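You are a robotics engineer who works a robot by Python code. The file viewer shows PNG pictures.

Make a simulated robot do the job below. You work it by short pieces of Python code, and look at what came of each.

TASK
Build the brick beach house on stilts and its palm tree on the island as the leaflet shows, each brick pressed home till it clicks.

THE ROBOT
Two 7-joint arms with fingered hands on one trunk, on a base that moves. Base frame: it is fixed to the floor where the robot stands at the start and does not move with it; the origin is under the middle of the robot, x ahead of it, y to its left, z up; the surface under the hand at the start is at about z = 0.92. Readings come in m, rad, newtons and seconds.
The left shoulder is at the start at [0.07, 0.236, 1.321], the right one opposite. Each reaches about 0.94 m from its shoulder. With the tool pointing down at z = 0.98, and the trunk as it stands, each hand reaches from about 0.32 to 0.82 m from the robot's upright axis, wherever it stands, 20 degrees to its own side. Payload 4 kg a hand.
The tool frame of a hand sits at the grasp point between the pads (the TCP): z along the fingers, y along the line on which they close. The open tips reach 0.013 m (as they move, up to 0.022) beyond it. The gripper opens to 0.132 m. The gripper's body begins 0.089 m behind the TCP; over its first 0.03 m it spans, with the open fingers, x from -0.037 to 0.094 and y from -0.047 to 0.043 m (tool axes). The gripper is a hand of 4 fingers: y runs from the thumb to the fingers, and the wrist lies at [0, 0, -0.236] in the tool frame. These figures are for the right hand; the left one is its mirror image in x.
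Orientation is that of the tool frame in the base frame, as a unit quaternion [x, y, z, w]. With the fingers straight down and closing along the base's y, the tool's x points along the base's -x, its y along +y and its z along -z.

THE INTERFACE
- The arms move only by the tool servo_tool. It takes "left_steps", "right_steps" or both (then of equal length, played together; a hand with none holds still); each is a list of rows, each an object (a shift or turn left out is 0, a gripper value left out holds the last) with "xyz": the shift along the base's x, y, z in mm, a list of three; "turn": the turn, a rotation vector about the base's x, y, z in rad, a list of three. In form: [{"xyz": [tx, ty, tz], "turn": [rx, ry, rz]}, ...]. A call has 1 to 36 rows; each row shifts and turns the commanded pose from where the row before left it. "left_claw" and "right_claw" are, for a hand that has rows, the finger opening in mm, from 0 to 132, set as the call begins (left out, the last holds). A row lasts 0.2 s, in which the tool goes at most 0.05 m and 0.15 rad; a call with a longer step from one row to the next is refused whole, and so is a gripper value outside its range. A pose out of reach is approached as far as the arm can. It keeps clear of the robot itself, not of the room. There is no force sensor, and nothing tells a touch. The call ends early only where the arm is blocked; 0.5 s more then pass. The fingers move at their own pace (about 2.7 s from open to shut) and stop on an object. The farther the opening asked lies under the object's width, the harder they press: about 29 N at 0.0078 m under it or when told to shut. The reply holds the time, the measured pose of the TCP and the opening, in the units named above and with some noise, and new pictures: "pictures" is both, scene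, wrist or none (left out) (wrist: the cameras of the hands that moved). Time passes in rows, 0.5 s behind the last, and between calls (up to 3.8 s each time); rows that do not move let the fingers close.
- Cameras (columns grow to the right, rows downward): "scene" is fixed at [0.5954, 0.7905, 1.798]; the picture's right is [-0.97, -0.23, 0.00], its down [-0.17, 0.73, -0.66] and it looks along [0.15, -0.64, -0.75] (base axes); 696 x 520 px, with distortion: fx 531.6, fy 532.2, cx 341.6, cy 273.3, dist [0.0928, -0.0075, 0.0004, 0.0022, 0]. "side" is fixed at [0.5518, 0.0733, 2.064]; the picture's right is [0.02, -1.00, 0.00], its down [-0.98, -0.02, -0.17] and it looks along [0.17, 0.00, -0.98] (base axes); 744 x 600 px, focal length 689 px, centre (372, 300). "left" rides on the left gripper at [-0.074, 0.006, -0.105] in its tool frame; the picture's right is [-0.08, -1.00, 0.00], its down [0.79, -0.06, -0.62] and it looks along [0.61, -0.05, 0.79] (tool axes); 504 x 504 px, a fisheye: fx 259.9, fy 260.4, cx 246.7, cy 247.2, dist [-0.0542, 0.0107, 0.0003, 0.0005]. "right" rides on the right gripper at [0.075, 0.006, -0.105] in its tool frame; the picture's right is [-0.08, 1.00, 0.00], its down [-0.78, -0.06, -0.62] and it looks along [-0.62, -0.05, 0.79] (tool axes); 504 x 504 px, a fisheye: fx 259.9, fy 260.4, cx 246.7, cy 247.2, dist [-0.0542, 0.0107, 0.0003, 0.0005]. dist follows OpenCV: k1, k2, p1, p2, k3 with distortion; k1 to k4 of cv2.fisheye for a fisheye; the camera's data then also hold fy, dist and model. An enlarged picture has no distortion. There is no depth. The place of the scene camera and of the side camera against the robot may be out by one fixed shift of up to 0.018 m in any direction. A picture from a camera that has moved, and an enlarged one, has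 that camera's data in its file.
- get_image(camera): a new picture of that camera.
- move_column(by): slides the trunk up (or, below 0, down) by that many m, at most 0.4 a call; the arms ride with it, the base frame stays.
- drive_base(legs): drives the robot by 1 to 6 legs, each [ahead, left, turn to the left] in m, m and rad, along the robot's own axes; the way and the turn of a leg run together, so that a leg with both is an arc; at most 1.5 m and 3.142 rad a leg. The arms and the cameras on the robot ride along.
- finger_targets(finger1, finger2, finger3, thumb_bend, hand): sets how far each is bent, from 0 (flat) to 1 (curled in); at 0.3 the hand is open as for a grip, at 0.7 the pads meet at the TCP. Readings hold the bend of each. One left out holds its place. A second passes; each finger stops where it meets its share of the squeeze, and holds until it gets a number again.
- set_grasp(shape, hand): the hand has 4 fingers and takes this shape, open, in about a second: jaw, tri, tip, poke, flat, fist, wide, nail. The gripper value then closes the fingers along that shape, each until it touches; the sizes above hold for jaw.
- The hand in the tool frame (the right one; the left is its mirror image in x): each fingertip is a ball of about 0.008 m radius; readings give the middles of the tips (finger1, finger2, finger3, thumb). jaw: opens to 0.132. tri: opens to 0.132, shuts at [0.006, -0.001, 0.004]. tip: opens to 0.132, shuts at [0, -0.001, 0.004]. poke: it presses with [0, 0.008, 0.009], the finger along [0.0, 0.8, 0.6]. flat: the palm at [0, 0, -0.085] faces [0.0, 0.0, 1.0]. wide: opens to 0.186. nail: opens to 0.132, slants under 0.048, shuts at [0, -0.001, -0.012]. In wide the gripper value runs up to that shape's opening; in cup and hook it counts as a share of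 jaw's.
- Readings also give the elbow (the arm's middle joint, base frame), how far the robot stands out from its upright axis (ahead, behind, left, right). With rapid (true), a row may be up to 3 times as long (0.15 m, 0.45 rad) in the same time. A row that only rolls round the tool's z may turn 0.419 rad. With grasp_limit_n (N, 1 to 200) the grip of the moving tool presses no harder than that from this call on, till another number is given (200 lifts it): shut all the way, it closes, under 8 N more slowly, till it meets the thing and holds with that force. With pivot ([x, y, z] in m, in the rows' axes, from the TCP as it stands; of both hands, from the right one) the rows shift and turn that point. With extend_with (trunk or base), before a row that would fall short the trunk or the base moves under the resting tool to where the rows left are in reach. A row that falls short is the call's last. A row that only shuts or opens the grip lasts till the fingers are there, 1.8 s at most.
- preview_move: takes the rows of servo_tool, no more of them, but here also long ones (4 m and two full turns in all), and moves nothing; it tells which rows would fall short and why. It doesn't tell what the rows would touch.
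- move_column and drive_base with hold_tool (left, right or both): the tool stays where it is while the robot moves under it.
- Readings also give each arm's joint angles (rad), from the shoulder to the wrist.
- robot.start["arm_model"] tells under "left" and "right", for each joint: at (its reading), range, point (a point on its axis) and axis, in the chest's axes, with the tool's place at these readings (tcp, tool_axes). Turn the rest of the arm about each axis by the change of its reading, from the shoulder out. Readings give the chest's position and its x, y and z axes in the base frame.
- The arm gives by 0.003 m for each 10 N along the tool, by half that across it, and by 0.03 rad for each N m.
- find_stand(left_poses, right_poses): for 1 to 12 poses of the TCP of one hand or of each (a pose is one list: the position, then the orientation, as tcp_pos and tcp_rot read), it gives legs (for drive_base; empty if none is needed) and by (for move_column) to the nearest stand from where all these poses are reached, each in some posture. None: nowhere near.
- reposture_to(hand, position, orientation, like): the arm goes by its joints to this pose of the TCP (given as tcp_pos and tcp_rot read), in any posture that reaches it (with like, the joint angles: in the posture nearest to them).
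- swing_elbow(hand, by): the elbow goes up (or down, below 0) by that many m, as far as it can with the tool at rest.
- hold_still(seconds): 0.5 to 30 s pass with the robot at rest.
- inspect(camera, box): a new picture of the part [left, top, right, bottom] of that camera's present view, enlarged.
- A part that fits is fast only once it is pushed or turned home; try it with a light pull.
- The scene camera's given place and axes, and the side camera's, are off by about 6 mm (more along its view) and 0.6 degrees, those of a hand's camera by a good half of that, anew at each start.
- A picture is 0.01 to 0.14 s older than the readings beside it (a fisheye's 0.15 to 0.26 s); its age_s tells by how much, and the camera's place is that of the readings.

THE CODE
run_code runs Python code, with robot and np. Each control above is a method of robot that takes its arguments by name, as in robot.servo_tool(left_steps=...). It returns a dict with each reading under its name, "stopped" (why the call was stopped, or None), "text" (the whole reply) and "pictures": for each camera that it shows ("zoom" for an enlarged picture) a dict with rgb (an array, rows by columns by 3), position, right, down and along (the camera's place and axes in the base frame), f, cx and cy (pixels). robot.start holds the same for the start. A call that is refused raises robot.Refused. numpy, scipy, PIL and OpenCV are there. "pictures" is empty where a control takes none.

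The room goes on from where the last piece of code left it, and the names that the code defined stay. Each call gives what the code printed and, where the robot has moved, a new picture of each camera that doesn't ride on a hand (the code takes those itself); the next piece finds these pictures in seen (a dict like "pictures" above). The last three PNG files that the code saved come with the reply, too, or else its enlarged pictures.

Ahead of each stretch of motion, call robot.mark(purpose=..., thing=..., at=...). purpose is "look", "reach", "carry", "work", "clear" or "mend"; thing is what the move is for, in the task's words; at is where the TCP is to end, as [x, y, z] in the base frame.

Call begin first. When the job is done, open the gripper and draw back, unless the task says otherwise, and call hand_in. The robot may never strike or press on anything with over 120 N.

Request:
begin()

```text
The code runs in /workdir/runs/start0.
clock: 0.0
left_tcp_pos: [0.3817, 0.1531, 1.2457]
left_tcp_rot: [0.0, 1.0, 0.0, -0.001]
left_grip_width: 0.1318
left_shape: jaw
left_bend: [0.3, 0.3, 0.3, 0.3]
left_fingertips: [[-0.0225, 0.0745, 0.0058], [0.0, 0.0744, 0.0047], [0.0227, 0.0747, 0.0047], [-0.0005, -0.0758, 0.0038]]
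left_joint angles: [2.478, 0.66, -1.808, 2.203, -1.424, 0.766, -1.627]
left_elbow: [0.2588, 0.4233, 1.5465]
right_tcp_pos: [0.38, -0.1542, 1.2034]
right_tcp_rot: [0.001, 1.0, 0.001, -0.001]
right_grip_width: 0.1317
right_shape: jaw
right_bend: [0.3, 0.3, 0.3, 0.3]
right_fingertips: [[0.0234, 0.0738, 0.0047], [0.0004, 0.074, 0.0047], [-0.0228, 0.0734, 0.0048], [-0.0003, -0.0755, 0.0039]]
right_joint angles: [-0.469, 2.557, 0.979, 2.29, -1.049, 0.723, 1.627]
right_elbow: [0.2238, -0.4037, 1.5844]
trunk travel left (down, up): [-0.8, 0.14]
robot x, y, heading: [-0.0002, 0.0029, 0.006]
stands out: [0.482, 0.288, 0.497, 0.485]
chest position: [0.0037, -0.0012, 1.3199]
chest axes: [[1.0, 0.0, -0.0027], [0.0, 1.0, -0.0001], [0.0027, 0.0001, 1.0]]
at 0 s; pictures: scene, side
```

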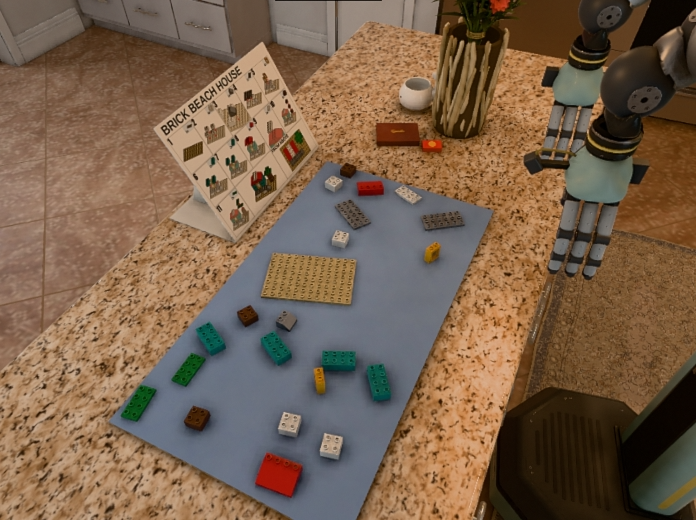

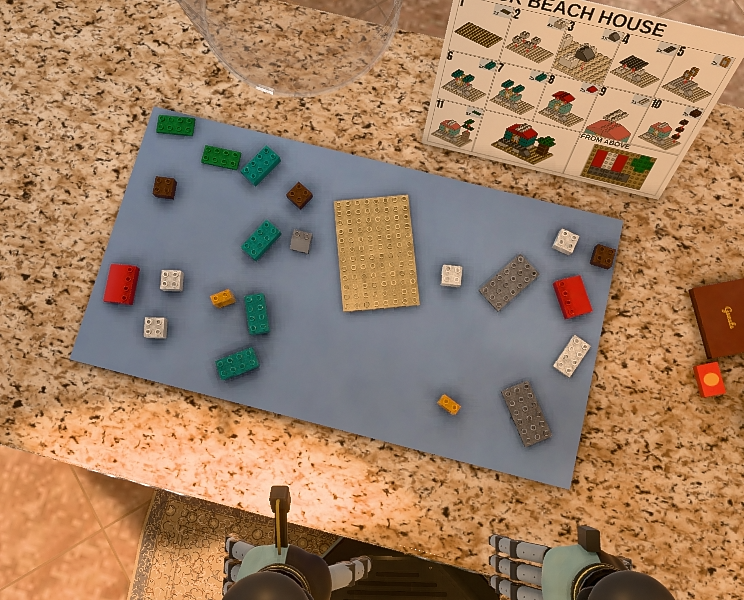

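```python
print(robot.start.keys())
print(robot.start['arm_model'])
for k,v in robot.start['pictures'].items():
    print(k,{a:b for a,b in v.items() if a!='rgb'})
r=robot.inspect(camera='side',box=[420,0,744,210])
print(r['text'])
r=robot.inspect(camera='scene',box=[145,35,325,245])
print(r['text'])
print({a:b for a,b in r['pictures']['zoom'].items() if a!='rgb'}, r['pictures']['zoom']['rgb'].shape)
```

```text
dict_keys(['stopped', 'text', 'clock', 'left_tcp_pos', 'left_tcp_rot', 'left_grip_width', 'left_shape', 'left_bend', 'left_fingertips', 'left_joint angles', 'left_elbow', 'right_tcp_pos', 'right_tcp_rot', 'right_grip_width', 'right_shape', 'right_bend', 'right_fingertips', 'right_joint angles', 'right_elbow', 'trunk travel left (down, up)', 'robot x, y, heading', 'stands out', 'chest position', 'chest axes', 'pictures', 'arm_model'])
{'left': {'at': [2.47819, 0.66026, -1.80746, 2.20208, -1.42419, 0.76603, -1.62752], 'range': [[-1.15192, 2.96706], [-0.40143, 2.56563], [-2.56563, 2.56563], [0.03491, 2.51327], [-1.46608, 1.46608], [-2.00713, 2.00713], [-3.00197, 3.00197]], 'point': [[0.0665, 0.1622, 0.0005], [0.0665, 0.2354, 0.0005], [0.117, 0.2993, 0.0655], [0.2521, 0.4243, 0.2274], [0.3191, 0.1506, 0.22], [0.3737, 0.1537, 0.1637], [0.3739, 0.1537, 0.1087]], 'axis': [[0.0, -1.0, -0.0001], [-0.7896, 0.0, 0.6137], [-0.4847, -0.6133, -0.6237], [0.6794, 0.1852, -0.7101], [-0.7164, -0.0419, -0.6964], [-0.0578, 0.9983, -0.0007], [-0.0043, 0.0004, 1.0]], 'slides': [False, False, False, False, False, False, False], 'tcp': [0.3747, 0.1536, -0.0726], 'tool_axes': [[-1.0, -0.0011, -0.0043], [-0.0011, 1.0, -0.0004], [0.0043, -0.0004, -1.0]]}, 'right': {'at': [-0.4688, 2.55708, 0.9793, 2.29057, -1.04929, 0.72274, 1.62647], 'range': [[-1.15192, 2.96706], [-0.40143, 2.56563], [-2.56563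, 2.56563], [0.03491, 2.51327], [-1.46608, 1.46608], [-2.00713, 2.00713], [-3.00197, 3.00197]], 'point': [[0.0665, -0.1624, 0.0004], [0.0665, -0.2356, 0.0004], [0.1056, -0.2931, 0.0781], [0.2188, -0.4056, 0.2642], [0.3213, -0.1565, 0.1809], [0.3734, -0.1536, 0.1222], [0.3736, -0.1535, 0.0672]], 'axis': [[0.0, -1.0, -0.0001], [-0.8933, 0.0, 0.4495], [0.3748, -0.5519, 0.7449], [-0.6032, 0.465, 0.648], [0.746, 0.0414, 0.6647], [-0.0558, 0.9984, 0.0004], [0.0043, 0.0006, -1.0]], 'slides': [False, False, False, False, False, False, False], 'tcp': [0.3744, -0.1534, -0.1141], 'tool_axes': [[-1.0, -0.0001, -0.0043], [-0.0001, 1.0, 0.0006], [0.0043, 0.0006, -1.0]]}}
scene {'position': array([0.5954, 0.7905, 1.798 ]), 'right': array([-0.9743, -0.2251,  0.    ]), 'down': array([-0.1693,  0.7328, -0.659 ]), 'along': array([ 0.1484, -0.6421, -0.7521]), 'f': 531.6, 'cx': 341.6, 'cy': 273.3, 'fy': 532.2, 'dist': array([ 0.0928, -0.0075,  0.0004,  0.0022,  0.    ]), 'model': 'radial', 'age_s': 0.087}
right {'position': array([ 0.3057, -0.1484,  1.3086]), 'right': array([0.0771, 0.997 , 0.0011]), 'down': array([ 0.7857, -0.0615,  0.6156]), 'along': array([ 0.6138, -0.0466, -0.7881]), 'f': 259.9, 'cx': 246.7, 'cy': 247.2, 'fy': 260.4, 'dist': array([-0.0542,  0.0107,  0.0003,  0.0005]), 'model': 'fisheye', 'age_s': 0.18}
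left {'position': array([0.457 , 0.1606, 1.35  ]), 'right': array([ 0.0781, -0.9969,  0.0013]), 'down': array([-0.7842, -0.0606,  0.6176]), 'along': array([-0.6156, -0.0493, -0.7865]), 'f': 259.9, 'cx': 246.7, 'cy': 247.2, 'fy': 260.4, 'dist': array([-0.0542,  0.0107,  0.0003,  0.0005]), 'model': 'fisheye', 'age_s': 0.228}
side {'position': array([0.5518, 0.0733, 2.064 ]), 'right': array([ 0.0166, -0.9999,  0.    ]), 'down': array([-0.9845, -0.0163, -0.1746]), 'along': array([ 0.1746,  0.0029, -0.9846]), 'f': 689.0, 'cx': 372.0, 'cy': 300.0, 'age_s': 0.092}
2.30 times; it has an f, cx and cy of its own
2.51 times; it has an f, cx and cy of its own
{'position': array([0.5954, 0.7905, 1.798 ]), 'right': array([-0.9743, -0.2251,  0.    ]), 'down': array([-0.1693,  0.7328, -0.659 ]), 'along': array([ 0.1484, -0.6421, -0.7521]), 'f': 1334.3, 'cx': 612.9, 'cy': 587.4, 'age_s': 0.087} (517, 696, 3)
at 0 s; pictures: 002_zoom.png, 003_zoom.png
```

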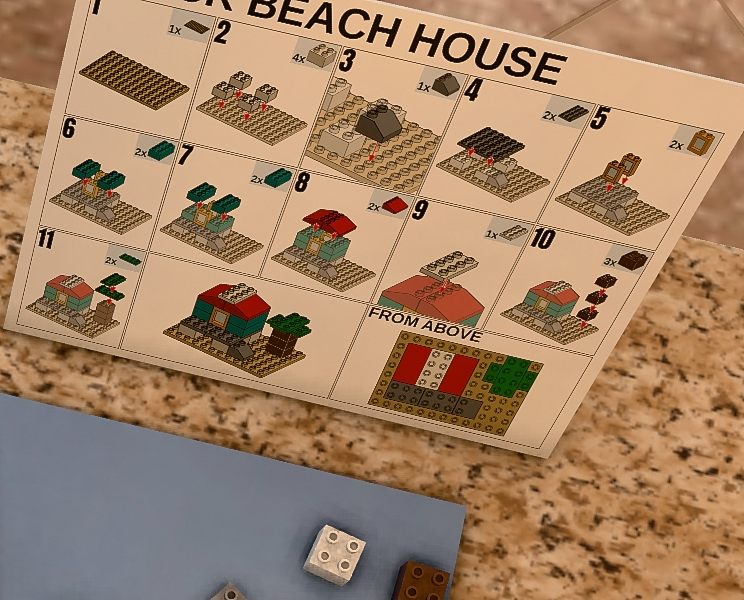

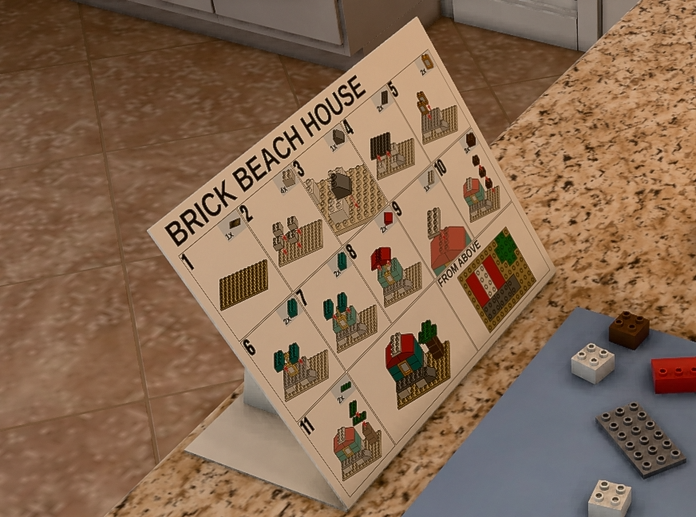

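```python
import cv2, os
from PIL import Image
def save(name,img):
    Image.fromarray(np.ascontiguousarray(img).astype(np.uint8)).save(name)
def zoom(cam,box):
    r=robot.inspect(camera=cam,box=[int(b) for b in box]); return r['pictures']['zoom']
def ray(p,u,v):
    d=p['along']+p['right']*(u-p['cx'])/p['f']+p['down']*(v-p['cy'])/p.get('fy',p['f'])
    return d/np.linalg.norm(d)
def proj(p,X):
    X=np.asarray(X,float)-p['position']
    x=X@p['right'];y=X@p['down'];z=X@p['along']
    return np.stack([p['cx']+p['f']*x/z,p['cy']+p.get('fy',p['f'])*y/z],-1)
side=robot.start['pictures']['side']
# mosaic at 6x of the leaflet
S=6
mos=np.zeros((215*S,324*S,3),np.float32);wt=np.zeros((215*S,324*S,1),np.float32)
for x0 in [420,520,620]:
  for y0 in [0,60,110]:
    z=zoom('side',[x0,y0,x0+124,y0+100])
    s=z['f']/side['f']
    uu,vv=np.meshgrid(420+(np.arange(324*S)+.5)/S,(np.arange(215*S)+.5)/S)
    mx=((uu-372)*s+z['cx']-.5).astype(np.float32);my=((vv-300)*s+z['cy']-.5).astype(np.float32)
    im=cv2.remap(z['rgb'].astype(np.float32),mx,my,cv2.INTER_CUBIC)
    m=((mx>2)&(mx<z['rgb'].shape[1]-3)&(my>2)&(my<z['rgb'].shape[0]-3))[...,None]
    mos+=im*m;wt+=m
print(s,z['rgb'].shape,z['cx'],z['cy'])
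mos=np.clip(mos/np.maximum(wt,1),0,255)
save('mos.png',mos)
```

```text
5.999564586357039 (600, 744, 3) -1488.0 1140.0
at 0 s; pictures: mos.png
```

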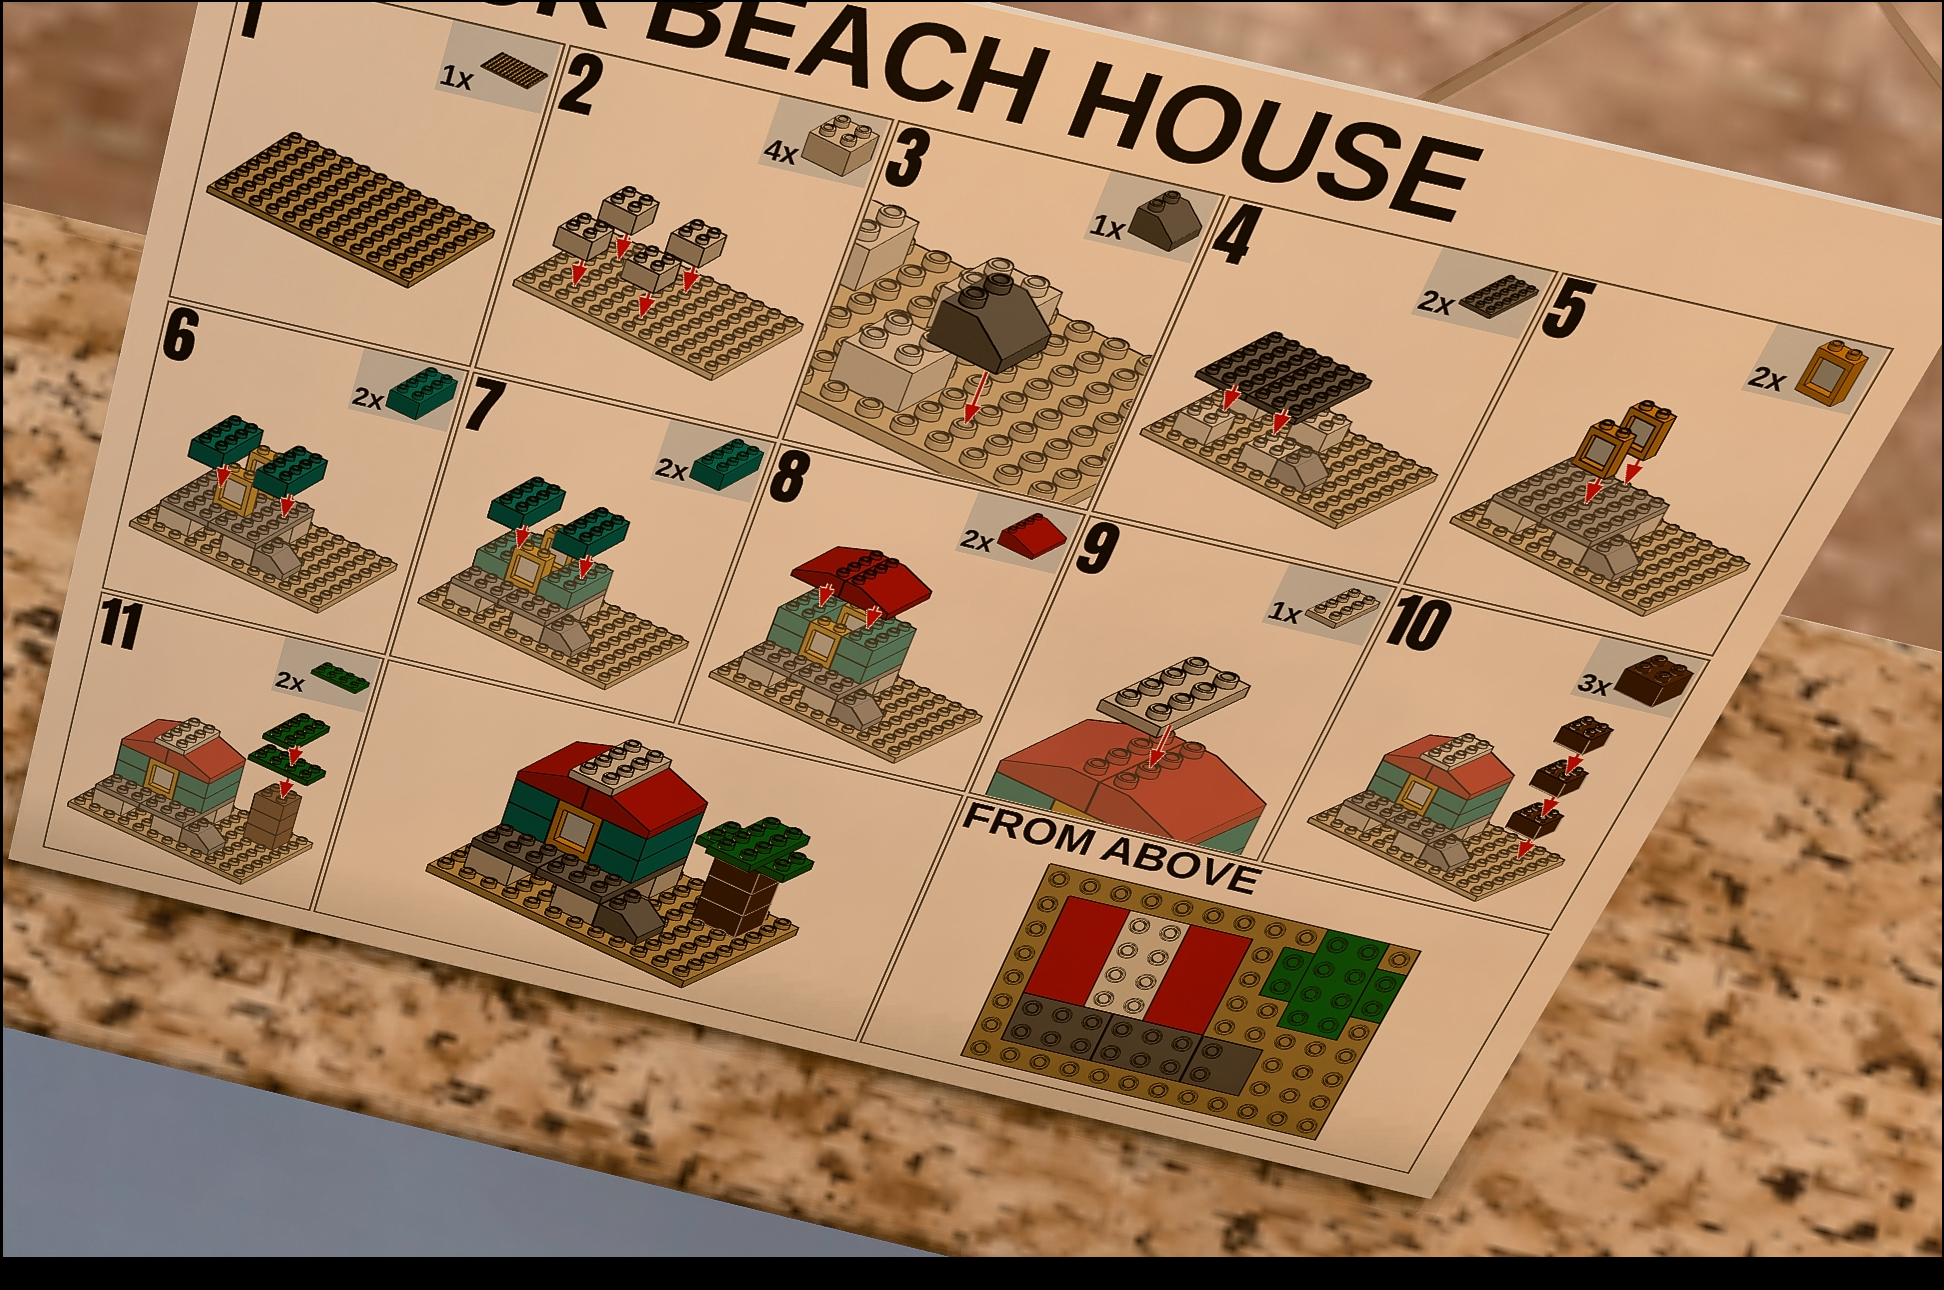

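```python
src=np.float32([[1892,349],[1410,1172],[43,846],[169,298]])
W,Hh=3000,1800
dst=np.float32([[W,0],[W,Hh],[0,Hh],[0,Hh/3]])+20
Hm=cv2.getPerspectiveTransform(src,dst)
leaf=cv2.warpPerspective(mos,Hm,(W+40,Hh+40),flags=cv2.INTER_CUBIC)
leaf=np.clip(leaf,0,255)
leaf=(leaf/255)**0.8*255
save('l1.png',leaf[0:660,600:2450])
save('l2.png',leaf[600:1250,0:1850])
save('l3.png',leaf[1200:,600:])
```

```text
at 0 s; pictures: l1.png, l2.png
```

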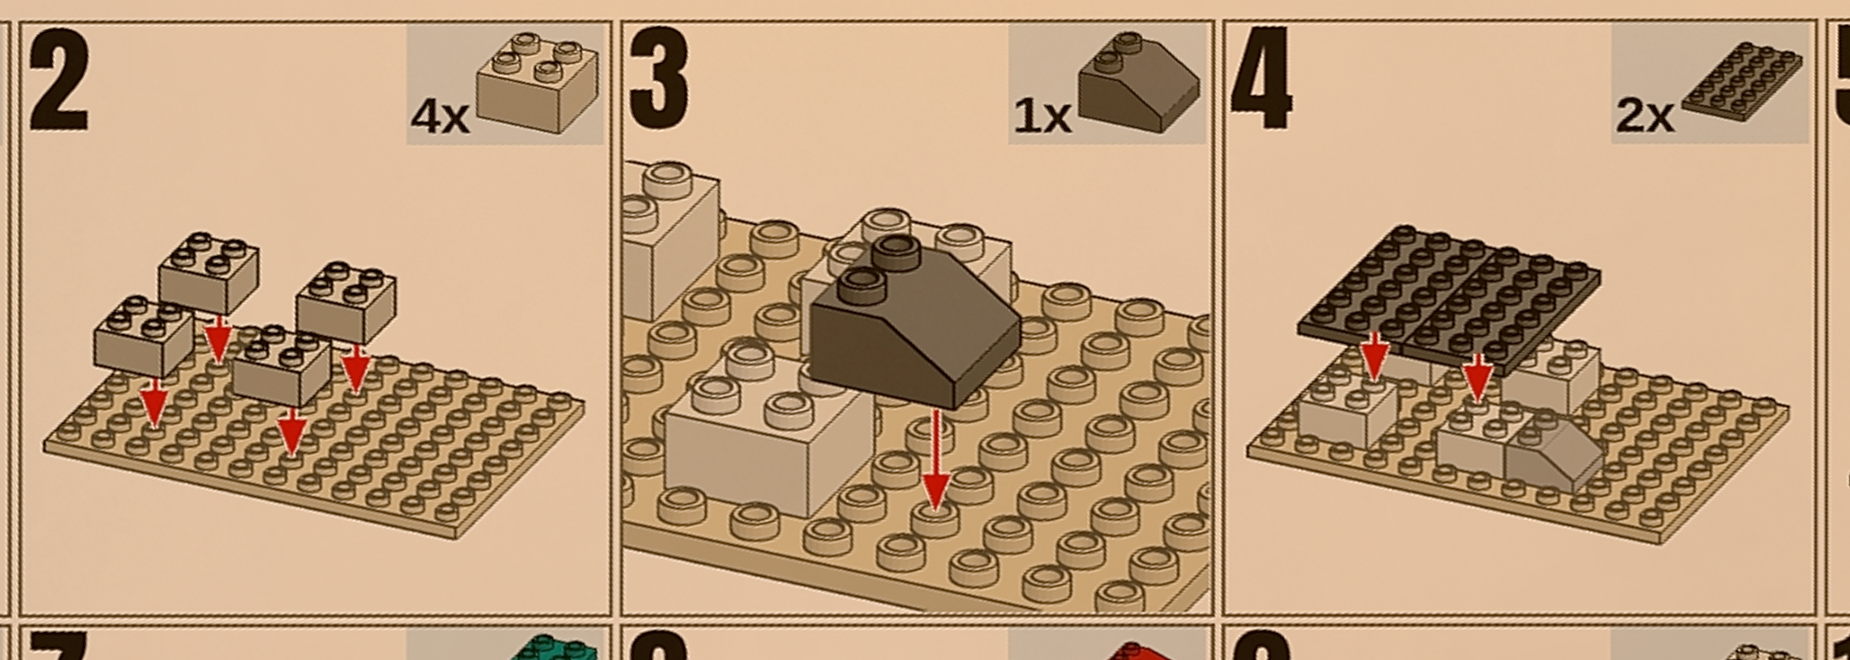

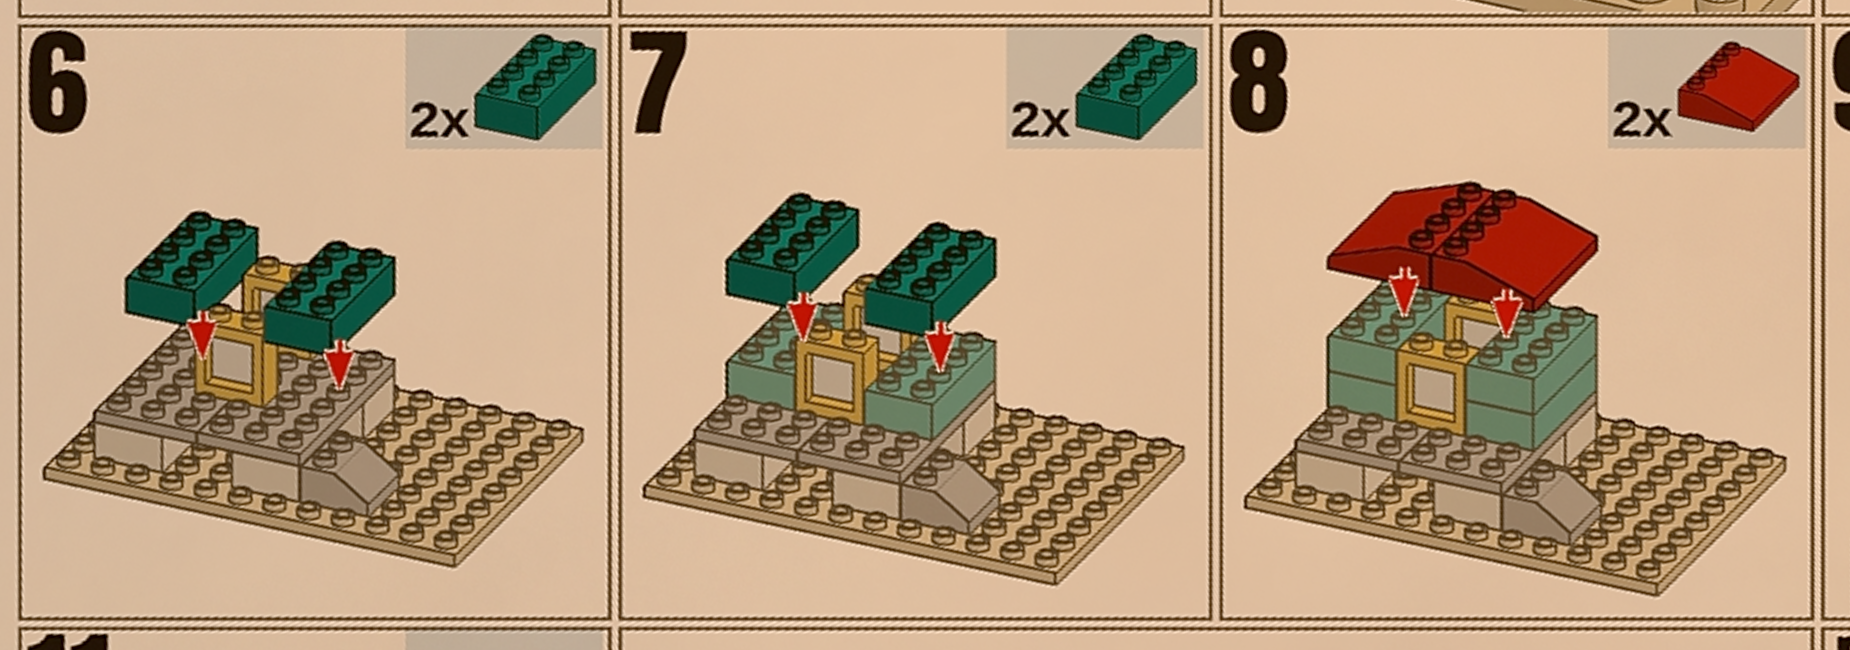

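```python
save('l3.png',leaf[1200:,0:1850])
save('l4.png',leaf[0:1250,1800:])
save('l5.png',leaf[1200:,1800:])
```

```text
at 0 s; pictures: l3.png, l4.png, l5.png
```

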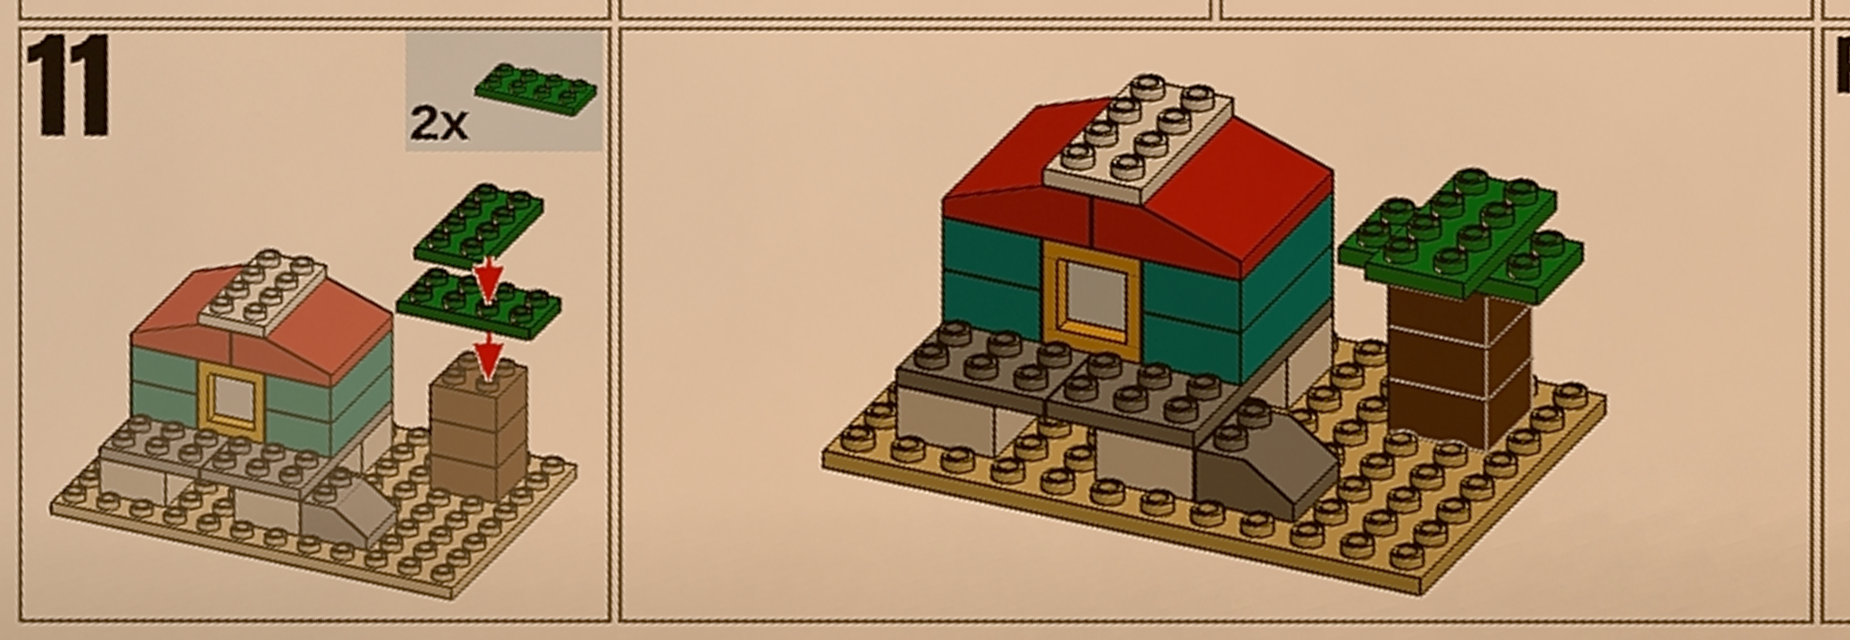

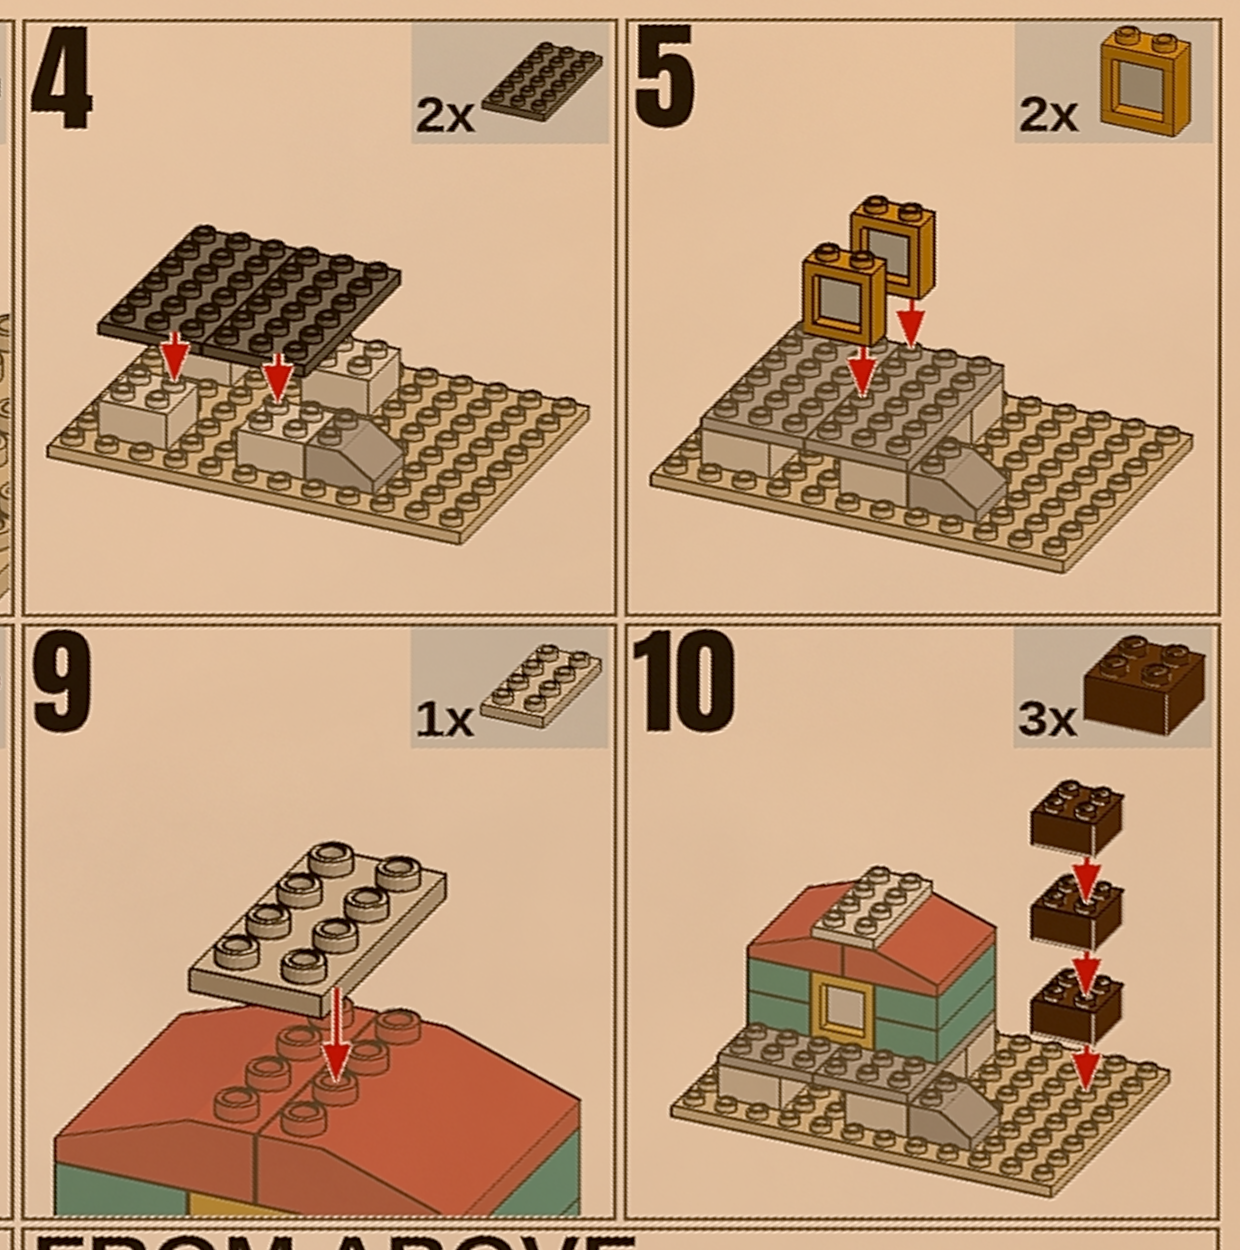

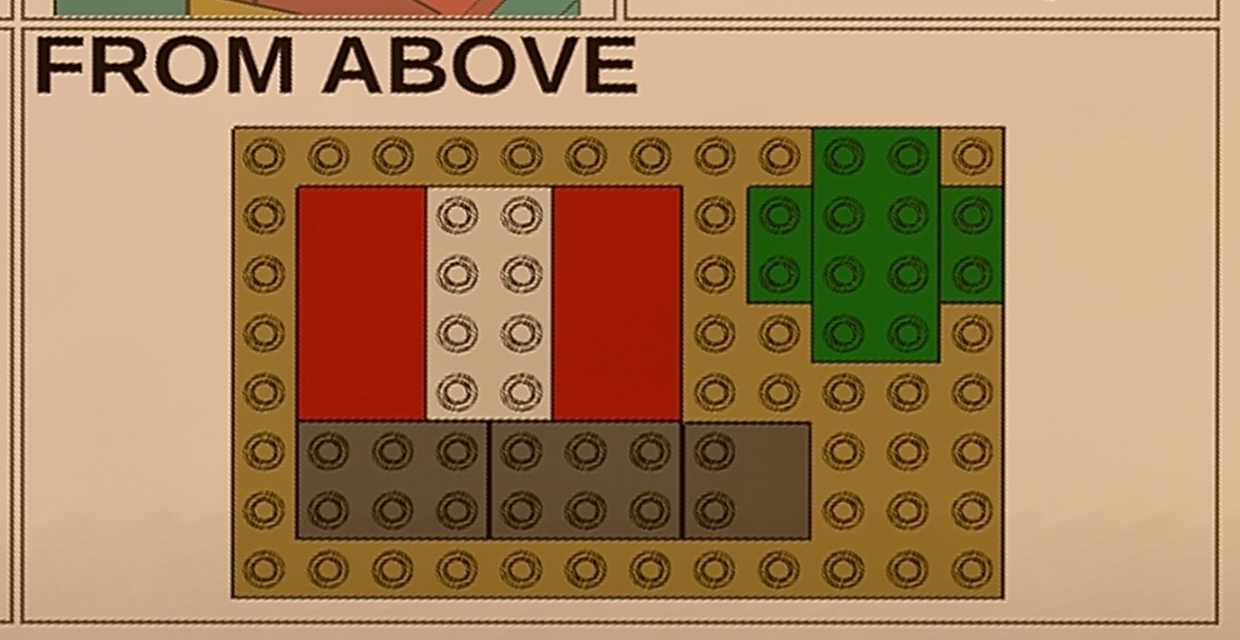

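```python
def mosaic(cam,box,S=6,step=None):
    # returns a pinhole picture (dict) for box given in undistorted pixel coords of the camera
    base=robot.start['pictures'][cam]
    Wc,Hc=base['rgb'].shape[1],base['rgb'].shape[0]
    bw,bh=Wc//6,Hc//6
    x0,y0,x1,y1=box
    Wm,Hm_=int((x1-x0)*S),int((y1-y0)*S)
    out=np.zeros((Hm_,Wm,3),np.float32);wt=np.zeros((Hm_,Wm,1),np.float32)
    f=base['f']*S;cx=(base['cx']-x0)*S;cy=(base['cy']-y0)*S
    uu,vv=np.meshgrid(np.arange(Wm)+.5,np.arange(Hm_)+.5)
    nx=max(1,int(np.ceil((x1-x0-bw)/(bw-14)))+1);ny=max(1,int(np.ceil((y1-y0-bh)/(bh-14)))+1)
    P=None
    for xa in (np.linspace(x0-3,x1-bw+3,nx) if nx>1 else [(x0+x1-bw)/2]):
        for ya in (np.linspace(y0-3,y1-bh+3,ny) if ny>1 else [(y0+y1-bh)/2]):
            xa_=int(np.clip(xa,0,Wc-bw));ya_=int(np.clip(ya,0,Hc-bh))
            z=zoom(cam,[xa_,ya_,xa_+bw,ya_+bh]);P=z
            mx=((uu-cx)/f*z['f']+z['cx']-.5).astype(np.float32);my=((vv-cy)/f*z['f']+z['cy']-.5).astype(np.float32)
            im=cv2.remap(z['rgb'].astype(np.float32),mx,my,cv2.INTER_LINEAR)
            m=((mx>2)&(mx<z['rgb'].shape[1]-3)&(my>2)&(my<z['rgb'].shape[0]-3))[...,None]
            out+=im*m;wt+=m
    out=np.clip(out/np.maximum(wt,1),0,255).astype(np.uint8)
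    return dict(rgb=out,position=P['position'],right=P['right'],down=P['down'],along=P['along'],f=f,cx=cx,cy=cy)
import time
t=time.time()
MS=mosaic('side',[60,95,640,495])
print(time.time()-t)
save('ms_l.png',MS['rgb'][:1850,:1750]);save('ms_r.png',MS['rgb'][500:2300,1550:])
```

```text
38.396321296691895
at 0 s; pictures: ms_l.png, ms_r.png
```

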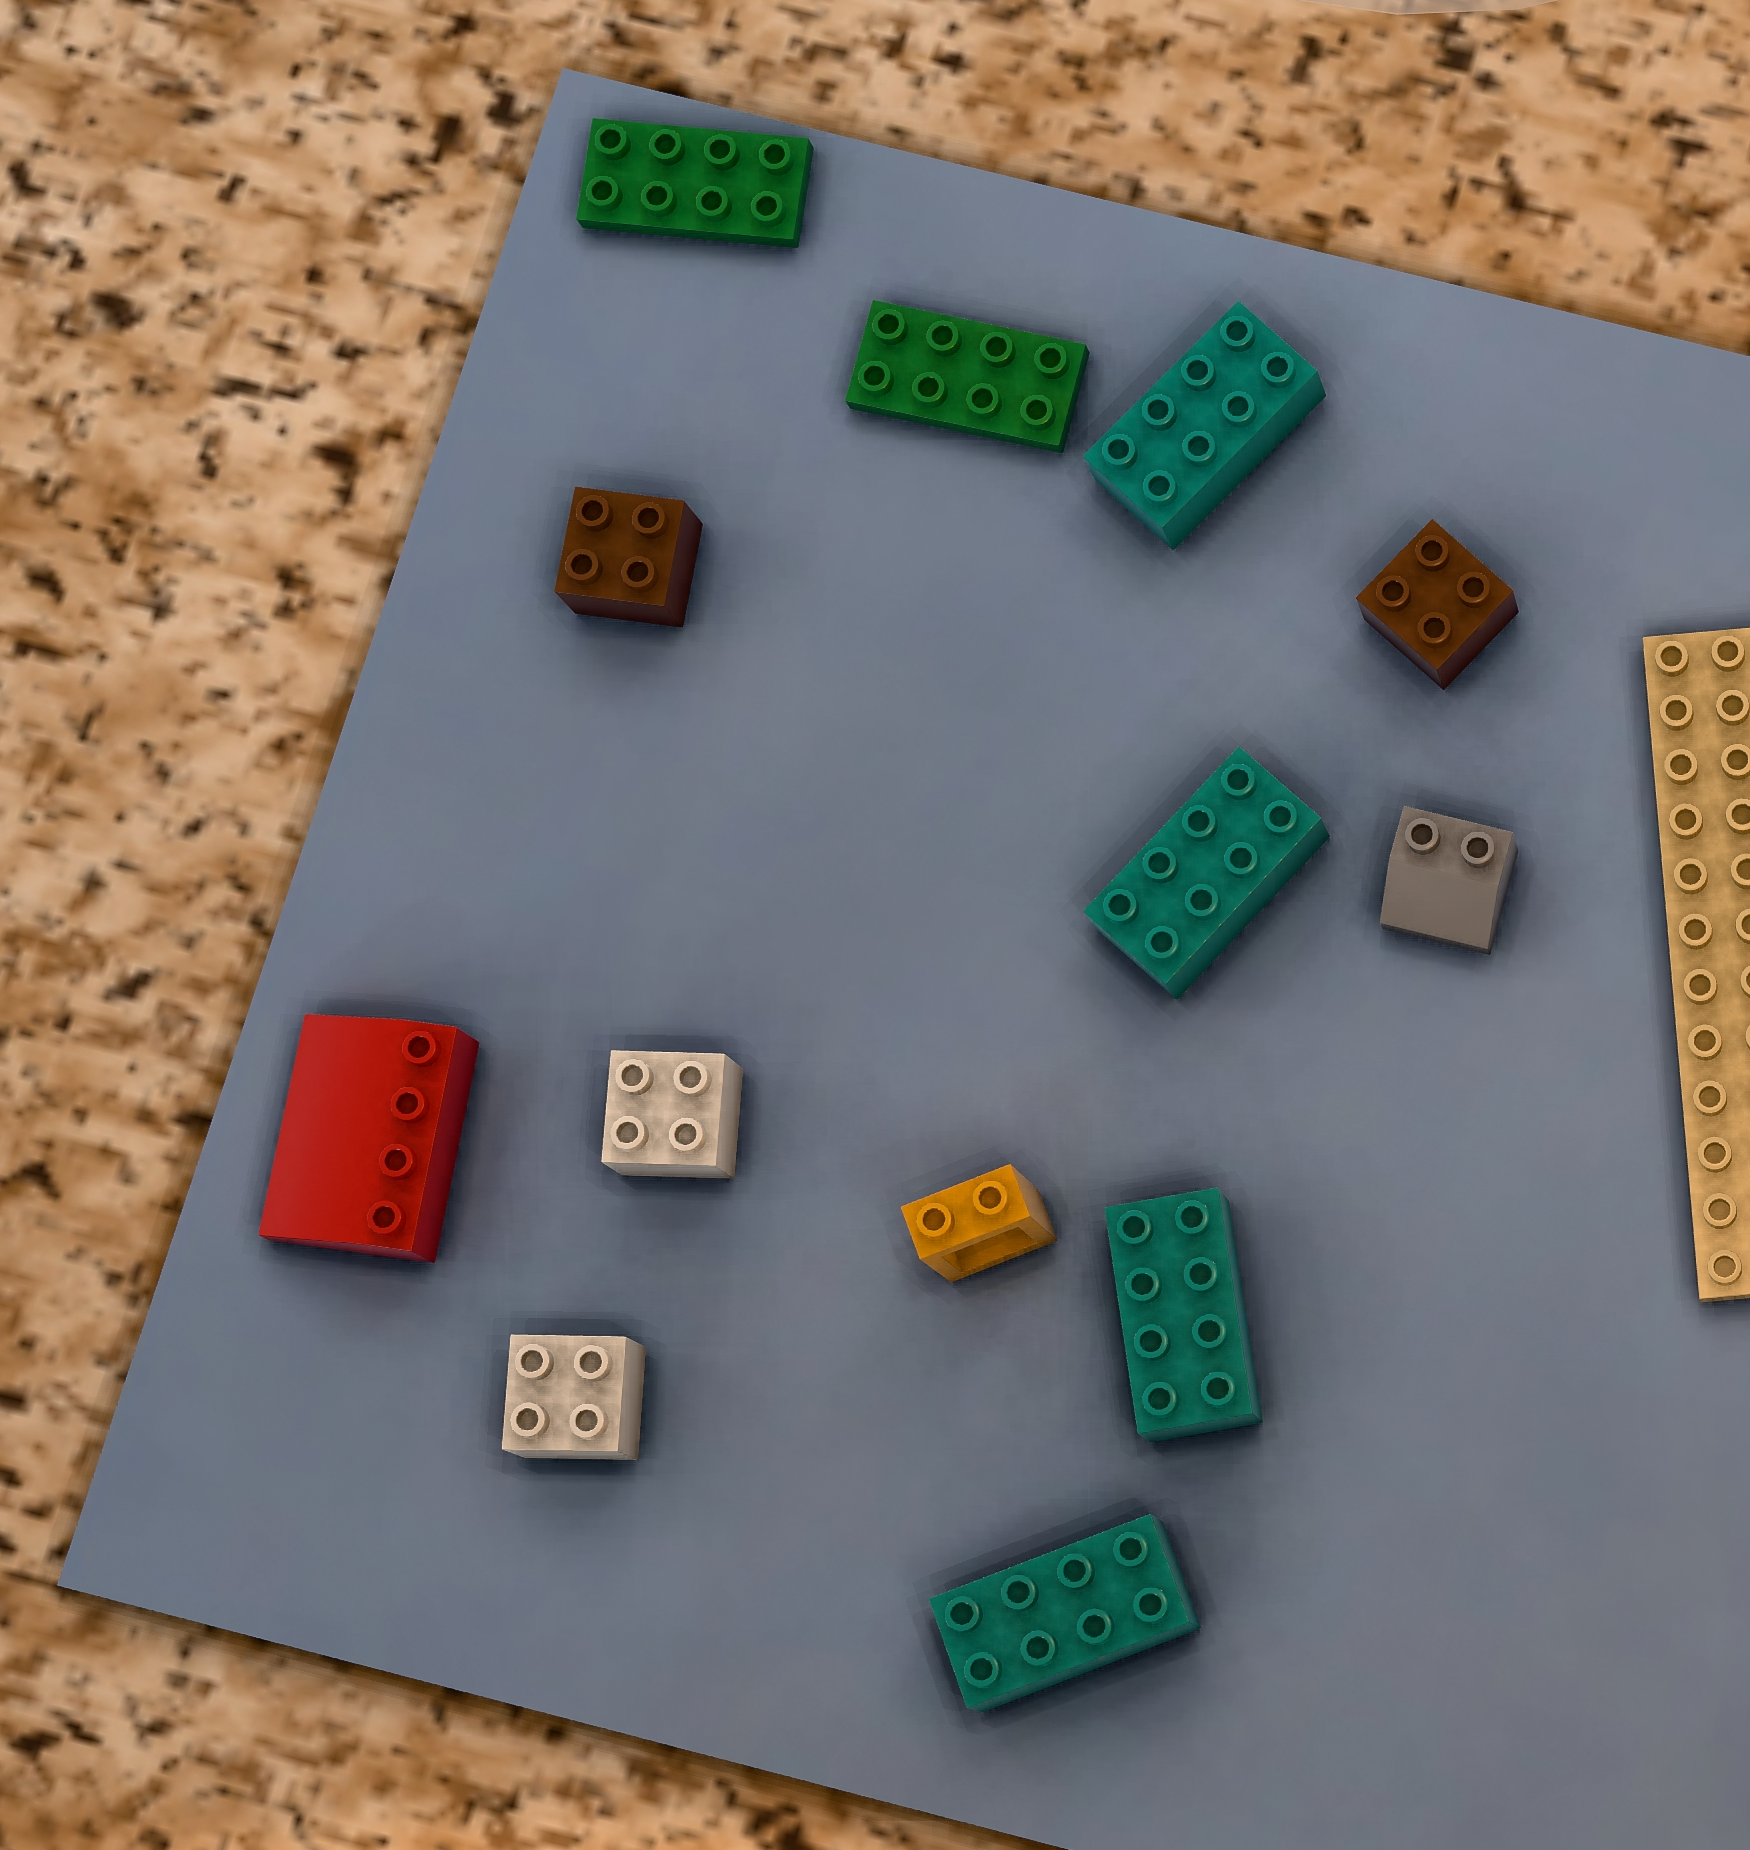

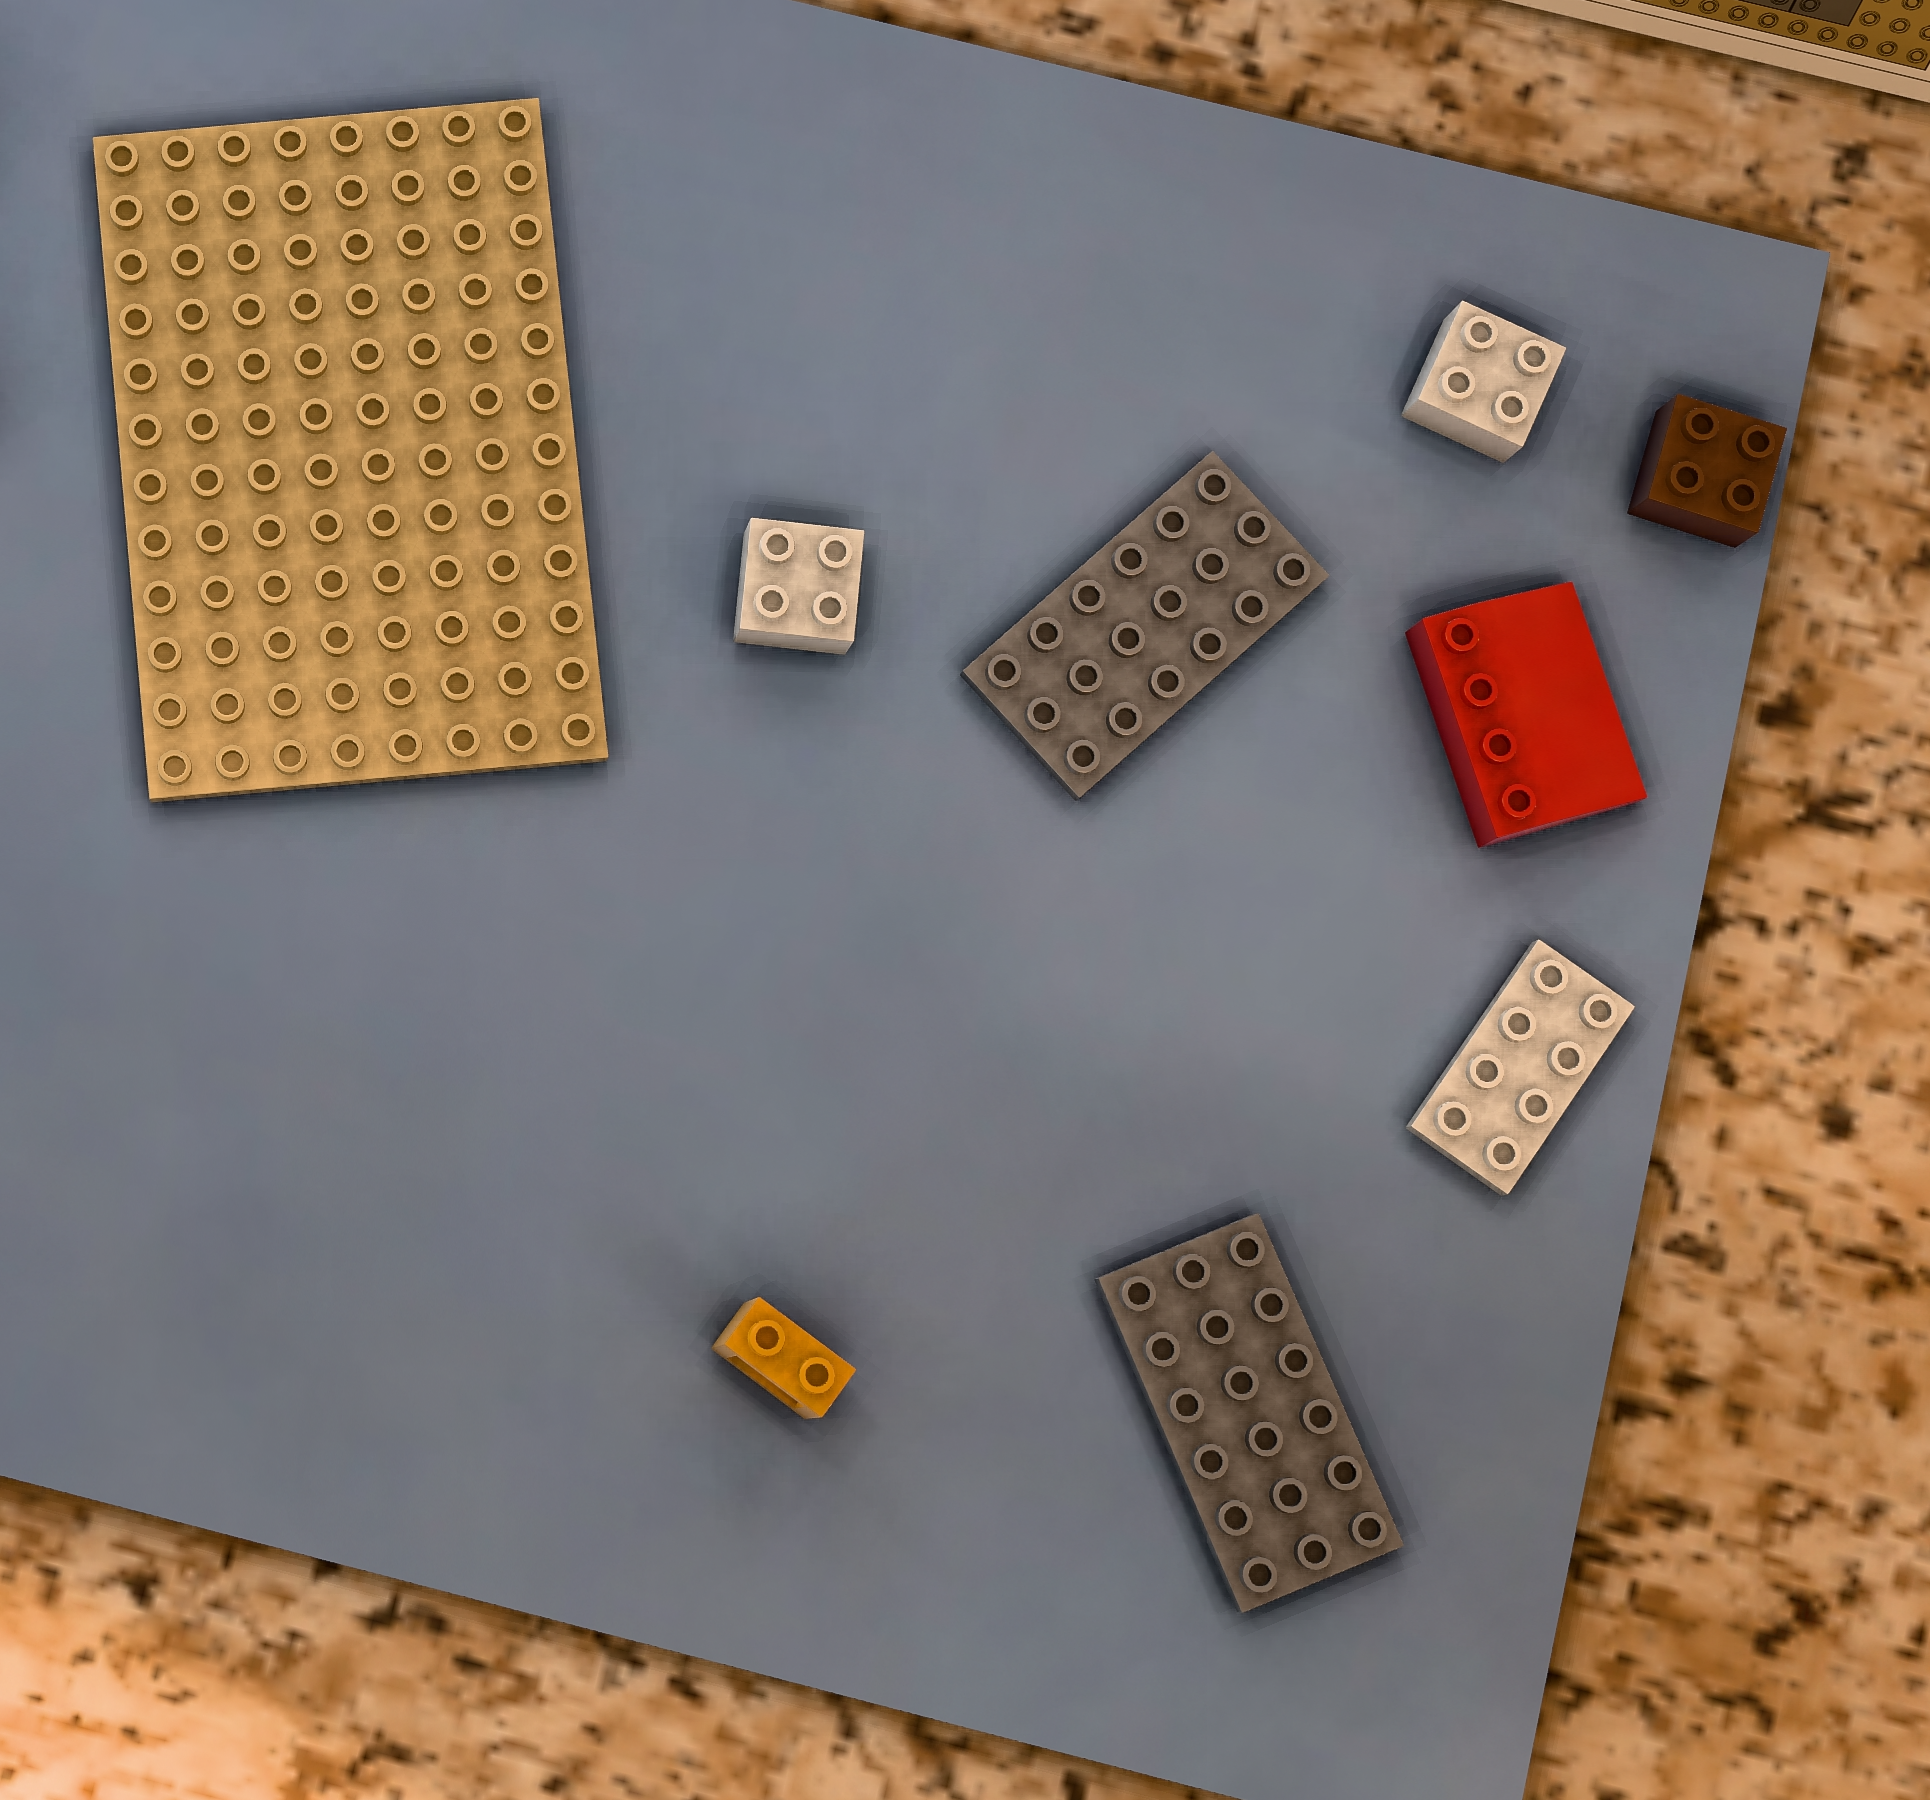

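```python
t=time.time()
MC=mosaic('scene',[110,155,500,510])
print(time.time()-t, MC['rgb'].shape)
save('mc_a.png',MC['rgb'][:1000,800:]);save('mc_b.png',MC['rgb'][800:,:1900])
```

```text
22.580026865005493 (2130, 2340, 3)
at 0 s; pictures: mc_a.png, mc_b.png
```

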